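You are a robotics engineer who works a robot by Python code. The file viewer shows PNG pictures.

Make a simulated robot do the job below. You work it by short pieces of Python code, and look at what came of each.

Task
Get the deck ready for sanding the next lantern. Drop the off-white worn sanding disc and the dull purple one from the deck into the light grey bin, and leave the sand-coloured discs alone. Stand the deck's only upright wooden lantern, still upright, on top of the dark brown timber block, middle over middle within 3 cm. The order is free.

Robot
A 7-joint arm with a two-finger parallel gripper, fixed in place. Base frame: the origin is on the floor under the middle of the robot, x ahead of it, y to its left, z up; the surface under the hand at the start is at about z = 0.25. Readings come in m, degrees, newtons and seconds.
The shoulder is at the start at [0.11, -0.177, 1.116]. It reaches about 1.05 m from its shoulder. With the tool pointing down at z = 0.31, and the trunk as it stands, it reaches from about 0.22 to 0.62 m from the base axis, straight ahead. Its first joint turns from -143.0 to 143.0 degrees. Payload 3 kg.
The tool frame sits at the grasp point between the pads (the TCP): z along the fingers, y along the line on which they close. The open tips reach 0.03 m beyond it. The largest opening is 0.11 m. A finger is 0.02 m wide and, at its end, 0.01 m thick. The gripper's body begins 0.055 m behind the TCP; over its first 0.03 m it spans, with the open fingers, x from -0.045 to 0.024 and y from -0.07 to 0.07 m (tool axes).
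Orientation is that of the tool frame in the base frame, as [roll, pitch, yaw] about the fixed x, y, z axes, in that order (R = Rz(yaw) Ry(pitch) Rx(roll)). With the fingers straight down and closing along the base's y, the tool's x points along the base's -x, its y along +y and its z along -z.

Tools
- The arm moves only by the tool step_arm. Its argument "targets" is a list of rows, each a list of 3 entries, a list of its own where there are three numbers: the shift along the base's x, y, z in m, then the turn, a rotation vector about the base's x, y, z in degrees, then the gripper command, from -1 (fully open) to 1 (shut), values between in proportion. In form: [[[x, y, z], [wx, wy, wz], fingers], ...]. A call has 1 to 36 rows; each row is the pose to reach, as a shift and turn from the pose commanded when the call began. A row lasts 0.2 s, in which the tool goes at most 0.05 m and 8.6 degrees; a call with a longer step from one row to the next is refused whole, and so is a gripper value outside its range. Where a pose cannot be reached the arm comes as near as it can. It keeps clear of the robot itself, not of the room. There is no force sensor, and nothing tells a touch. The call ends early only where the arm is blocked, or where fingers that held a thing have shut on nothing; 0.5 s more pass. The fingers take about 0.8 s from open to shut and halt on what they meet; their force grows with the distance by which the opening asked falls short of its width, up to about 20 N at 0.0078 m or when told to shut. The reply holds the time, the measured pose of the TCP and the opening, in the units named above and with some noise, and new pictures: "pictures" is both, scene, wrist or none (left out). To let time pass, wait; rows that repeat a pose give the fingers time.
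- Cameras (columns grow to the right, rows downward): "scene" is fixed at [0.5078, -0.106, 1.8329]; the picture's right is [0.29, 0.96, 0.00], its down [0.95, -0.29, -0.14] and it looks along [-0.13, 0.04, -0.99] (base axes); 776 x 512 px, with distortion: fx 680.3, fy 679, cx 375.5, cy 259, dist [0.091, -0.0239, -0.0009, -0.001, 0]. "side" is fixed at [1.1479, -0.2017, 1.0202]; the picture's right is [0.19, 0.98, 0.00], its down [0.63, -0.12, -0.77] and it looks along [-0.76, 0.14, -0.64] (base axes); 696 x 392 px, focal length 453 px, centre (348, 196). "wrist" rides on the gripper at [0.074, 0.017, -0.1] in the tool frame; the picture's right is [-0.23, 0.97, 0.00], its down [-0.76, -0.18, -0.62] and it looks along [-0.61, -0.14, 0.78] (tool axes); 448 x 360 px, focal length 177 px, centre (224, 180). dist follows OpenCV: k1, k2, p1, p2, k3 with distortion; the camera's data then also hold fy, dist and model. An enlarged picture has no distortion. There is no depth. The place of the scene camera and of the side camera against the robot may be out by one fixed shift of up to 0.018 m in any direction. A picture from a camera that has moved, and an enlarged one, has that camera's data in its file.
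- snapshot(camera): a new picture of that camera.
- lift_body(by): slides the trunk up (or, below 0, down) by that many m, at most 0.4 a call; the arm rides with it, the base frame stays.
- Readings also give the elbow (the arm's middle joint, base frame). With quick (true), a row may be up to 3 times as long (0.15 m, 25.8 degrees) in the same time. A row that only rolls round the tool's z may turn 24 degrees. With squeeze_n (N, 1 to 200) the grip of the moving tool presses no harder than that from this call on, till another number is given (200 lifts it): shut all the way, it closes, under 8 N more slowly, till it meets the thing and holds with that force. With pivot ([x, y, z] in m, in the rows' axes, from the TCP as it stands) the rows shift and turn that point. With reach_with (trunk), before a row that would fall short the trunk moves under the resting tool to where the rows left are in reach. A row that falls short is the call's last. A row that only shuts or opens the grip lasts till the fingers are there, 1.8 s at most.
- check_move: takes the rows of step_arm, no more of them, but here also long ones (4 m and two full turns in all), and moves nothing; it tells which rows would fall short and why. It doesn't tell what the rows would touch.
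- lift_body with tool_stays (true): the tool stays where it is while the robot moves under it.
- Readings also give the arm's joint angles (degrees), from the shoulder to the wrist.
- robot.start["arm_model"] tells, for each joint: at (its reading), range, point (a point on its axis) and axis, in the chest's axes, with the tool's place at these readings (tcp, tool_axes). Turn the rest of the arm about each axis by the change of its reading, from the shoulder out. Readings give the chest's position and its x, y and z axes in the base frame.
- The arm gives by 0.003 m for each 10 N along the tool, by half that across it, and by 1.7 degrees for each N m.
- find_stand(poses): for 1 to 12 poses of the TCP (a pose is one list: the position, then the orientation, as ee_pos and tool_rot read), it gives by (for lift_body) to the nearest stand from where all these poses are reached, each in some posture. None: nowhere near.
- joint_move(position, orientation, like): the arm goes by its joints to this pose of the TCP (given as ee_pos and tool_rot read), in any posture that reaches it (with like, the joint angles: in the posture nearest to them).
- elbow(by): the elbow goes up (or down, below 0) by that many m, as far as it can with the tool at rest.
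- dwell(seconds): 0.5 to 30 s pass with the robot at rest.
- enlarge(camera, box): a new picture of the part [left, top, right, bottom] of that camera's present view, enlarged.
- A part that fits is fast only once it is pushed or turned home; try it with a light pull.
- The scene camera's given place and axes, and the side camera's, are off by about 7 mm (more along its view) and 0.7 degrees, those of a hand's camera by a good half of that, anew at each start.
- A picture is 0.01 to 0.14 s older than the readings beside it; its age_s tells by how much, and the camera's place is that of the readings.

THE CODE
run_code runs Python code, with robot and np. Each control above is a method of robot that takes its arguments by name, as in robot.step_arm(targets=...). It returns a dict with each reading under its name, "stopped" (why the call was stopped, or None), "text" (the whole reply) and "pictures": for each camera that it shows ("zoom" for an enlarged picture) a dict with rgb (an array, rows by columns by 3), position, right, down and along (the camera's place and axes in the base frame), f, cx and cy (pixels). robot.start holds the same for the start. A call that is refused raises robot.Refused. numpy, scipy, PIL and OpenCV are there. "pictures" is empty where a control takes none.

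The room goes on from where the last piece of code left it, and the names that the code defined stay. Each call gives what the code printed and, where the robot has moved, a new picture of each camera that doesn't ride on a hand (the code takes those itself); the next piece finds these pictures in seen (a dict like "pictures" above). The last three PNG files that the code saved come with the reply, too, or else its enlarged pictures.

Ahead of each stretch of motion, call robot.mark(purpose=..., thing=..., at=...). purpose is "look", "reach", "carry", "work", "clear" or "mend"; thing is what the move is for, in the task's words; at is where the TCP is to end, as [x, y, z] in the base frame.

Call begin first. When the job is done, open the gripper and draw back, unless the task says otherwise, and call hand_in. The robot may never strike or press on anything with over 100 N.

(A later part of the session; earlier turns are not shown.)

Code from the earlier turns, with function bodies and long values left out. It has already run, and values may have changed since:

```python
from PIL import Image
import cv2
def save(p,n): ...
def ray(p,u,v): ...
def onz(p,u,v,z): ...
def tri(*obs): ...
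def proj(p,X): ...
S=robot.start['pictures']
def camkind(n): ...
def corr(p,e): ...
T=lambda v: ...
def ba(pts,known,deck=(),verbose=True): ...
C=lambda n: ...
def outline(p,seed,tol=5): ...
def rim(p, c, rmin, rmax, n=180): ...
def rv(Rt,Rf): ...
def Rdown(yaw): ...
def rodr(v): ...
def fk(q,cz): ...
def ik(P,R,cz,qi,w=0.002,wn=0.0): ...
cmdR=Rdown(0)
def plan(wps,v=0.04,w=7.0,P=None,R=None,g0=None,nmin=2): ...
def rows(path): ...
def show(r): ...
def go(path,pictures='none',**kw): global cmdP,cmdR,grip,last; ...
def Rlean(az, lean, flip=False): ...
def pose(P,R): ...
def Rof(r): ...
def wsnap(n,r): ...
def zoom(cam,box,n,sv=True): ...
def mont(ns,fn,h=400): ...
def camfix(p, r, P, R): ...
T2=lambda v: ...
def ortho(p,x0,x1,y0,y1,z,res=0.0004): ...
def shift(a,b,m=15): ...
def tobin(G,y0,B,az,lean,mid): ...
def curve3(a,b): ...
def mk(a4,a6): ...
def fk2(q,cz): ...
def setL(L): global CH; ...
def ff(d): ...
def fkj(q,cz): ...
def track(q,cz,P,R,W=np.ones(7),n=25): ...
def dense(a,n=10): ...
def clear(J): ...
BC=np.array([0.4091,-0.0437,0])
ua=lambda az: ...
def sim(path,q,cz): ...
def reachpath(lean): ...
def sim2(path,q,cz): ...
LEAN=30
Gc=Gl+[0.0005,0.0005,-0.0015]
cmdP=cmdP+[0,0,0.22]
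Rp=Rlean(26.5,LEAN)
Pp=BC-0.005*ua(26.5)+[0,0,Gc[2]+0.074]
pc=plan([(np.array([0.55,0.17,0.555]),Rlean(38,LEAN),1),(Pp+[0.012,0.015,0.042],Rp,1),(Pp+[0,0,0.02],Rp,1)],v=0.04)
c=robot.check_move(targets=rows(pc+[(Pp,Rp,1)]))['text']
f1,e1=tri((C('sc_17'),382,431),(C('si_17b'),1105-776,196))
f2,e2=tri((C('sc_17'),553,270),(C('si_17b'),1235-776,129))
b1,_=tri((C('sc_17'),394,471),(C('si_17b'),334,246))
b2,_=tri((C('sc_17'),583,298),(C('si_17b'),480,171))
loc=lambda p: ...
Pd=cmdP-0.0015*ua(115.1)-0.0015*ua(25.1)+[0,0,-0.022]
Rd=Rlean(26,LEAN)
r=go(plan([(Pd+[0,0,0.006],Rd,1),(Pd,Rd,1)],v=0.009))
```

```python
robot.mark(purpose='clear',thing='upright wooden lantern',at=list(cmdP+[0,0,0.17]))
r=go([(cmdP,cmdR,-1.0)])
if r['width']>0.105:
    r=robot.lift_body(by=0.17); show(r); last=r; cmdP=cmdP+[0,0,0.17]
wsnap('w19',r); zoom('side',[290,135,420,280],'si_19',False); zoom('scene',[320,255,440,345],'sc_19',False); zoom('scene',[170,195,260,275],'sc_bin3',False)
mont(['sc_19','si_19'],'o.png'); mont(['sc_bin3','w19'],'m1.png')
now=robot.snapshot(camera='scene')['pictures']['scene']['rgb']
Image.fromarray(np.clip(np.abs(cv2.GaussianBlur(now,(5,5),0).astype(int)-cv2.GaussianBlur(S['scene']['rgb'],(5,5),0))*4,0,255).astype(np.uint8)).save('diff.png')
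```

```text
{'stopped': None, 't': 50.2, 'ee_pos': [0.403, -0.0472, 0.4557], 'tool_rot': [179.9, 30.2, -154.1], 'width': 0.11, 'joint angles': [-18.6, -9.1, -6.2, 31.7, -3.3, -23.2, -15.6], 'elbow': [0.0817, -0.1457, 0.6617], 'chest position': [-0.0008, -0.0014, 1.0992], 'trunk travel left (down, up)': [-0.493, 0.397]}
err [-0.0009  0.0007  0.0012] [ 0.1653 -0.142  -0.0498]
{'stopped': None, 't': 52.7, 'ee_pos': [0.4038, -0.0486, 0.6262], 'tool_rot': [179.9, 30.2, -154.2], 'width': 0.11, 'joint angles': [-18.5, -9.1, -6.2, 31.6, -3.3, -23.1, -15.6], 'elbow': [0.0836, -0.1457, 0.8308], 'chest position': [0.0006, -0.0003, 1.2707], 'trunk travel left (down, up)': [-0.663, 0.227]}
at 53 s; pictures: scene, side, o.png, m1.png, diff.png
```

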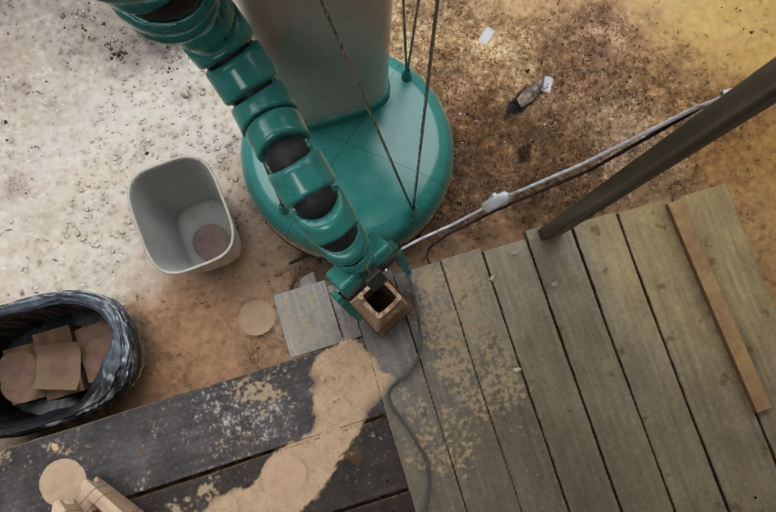

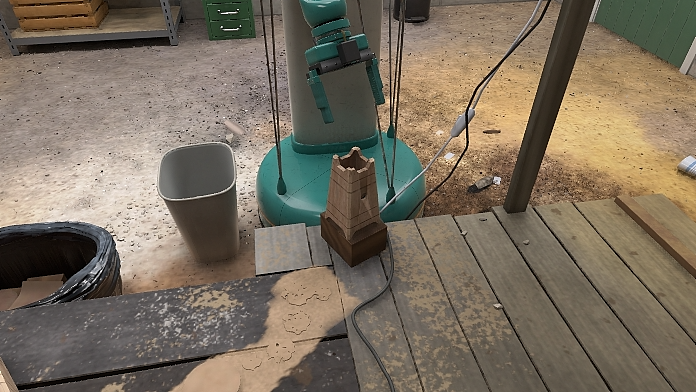

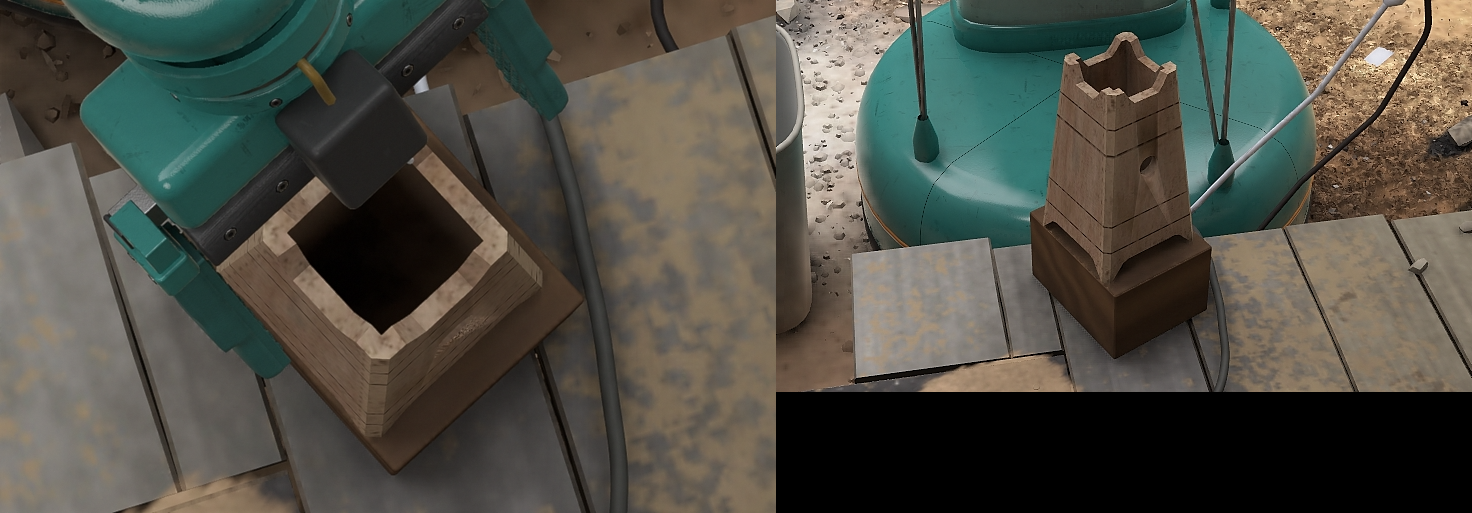

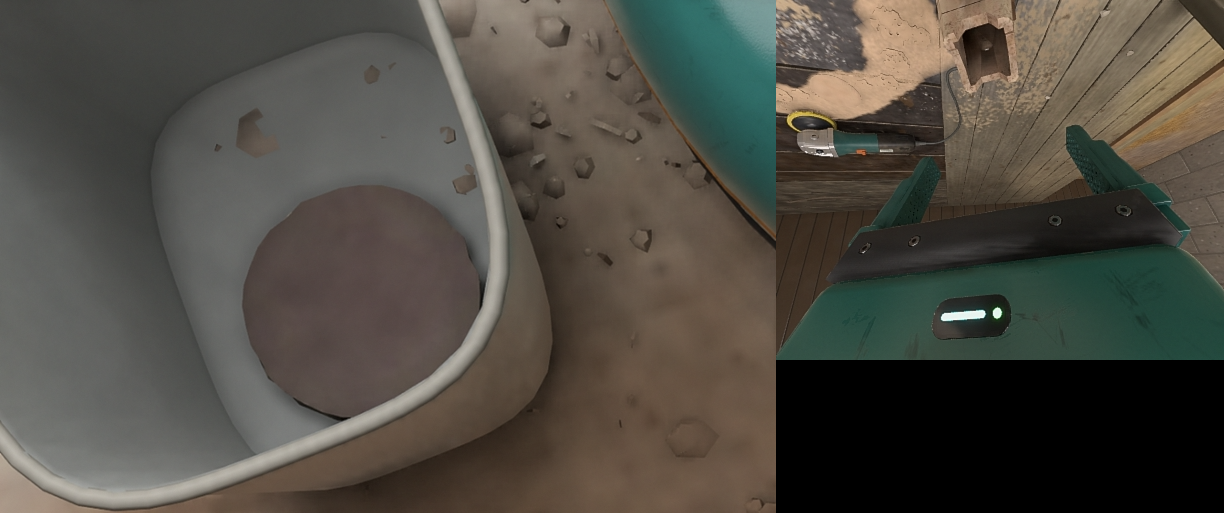

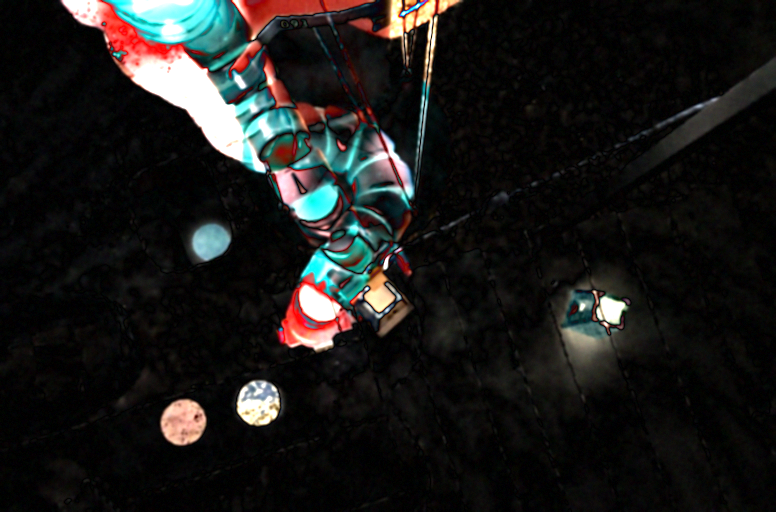

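```python
a=onz(C('sc_19'),217,268,0.3235); b=onz(C('sc_19'),542,280,0.3235); print('base middle',loc((a+b)/2))
t1,e1=tri((C('sc_19'),263,234),(C('si_19'),1066-776,58)); t2,e2=tri((C('sc_19'),507,240),(C('si_19'),1174-776,66)); print('top middle',loc((t1+t2)/2),e1,e2)
```

```text
base middle [ 0.0017 -0.0029  0.3235]
top middle [ 0.0007 -0.0027  0.4939] [0.0011, 0.0011] [0.0001, 0.0001]
at 53 s; pictures: none, as the robot has not moved
```

Request:
hand_in()

```text
Handed in.
```

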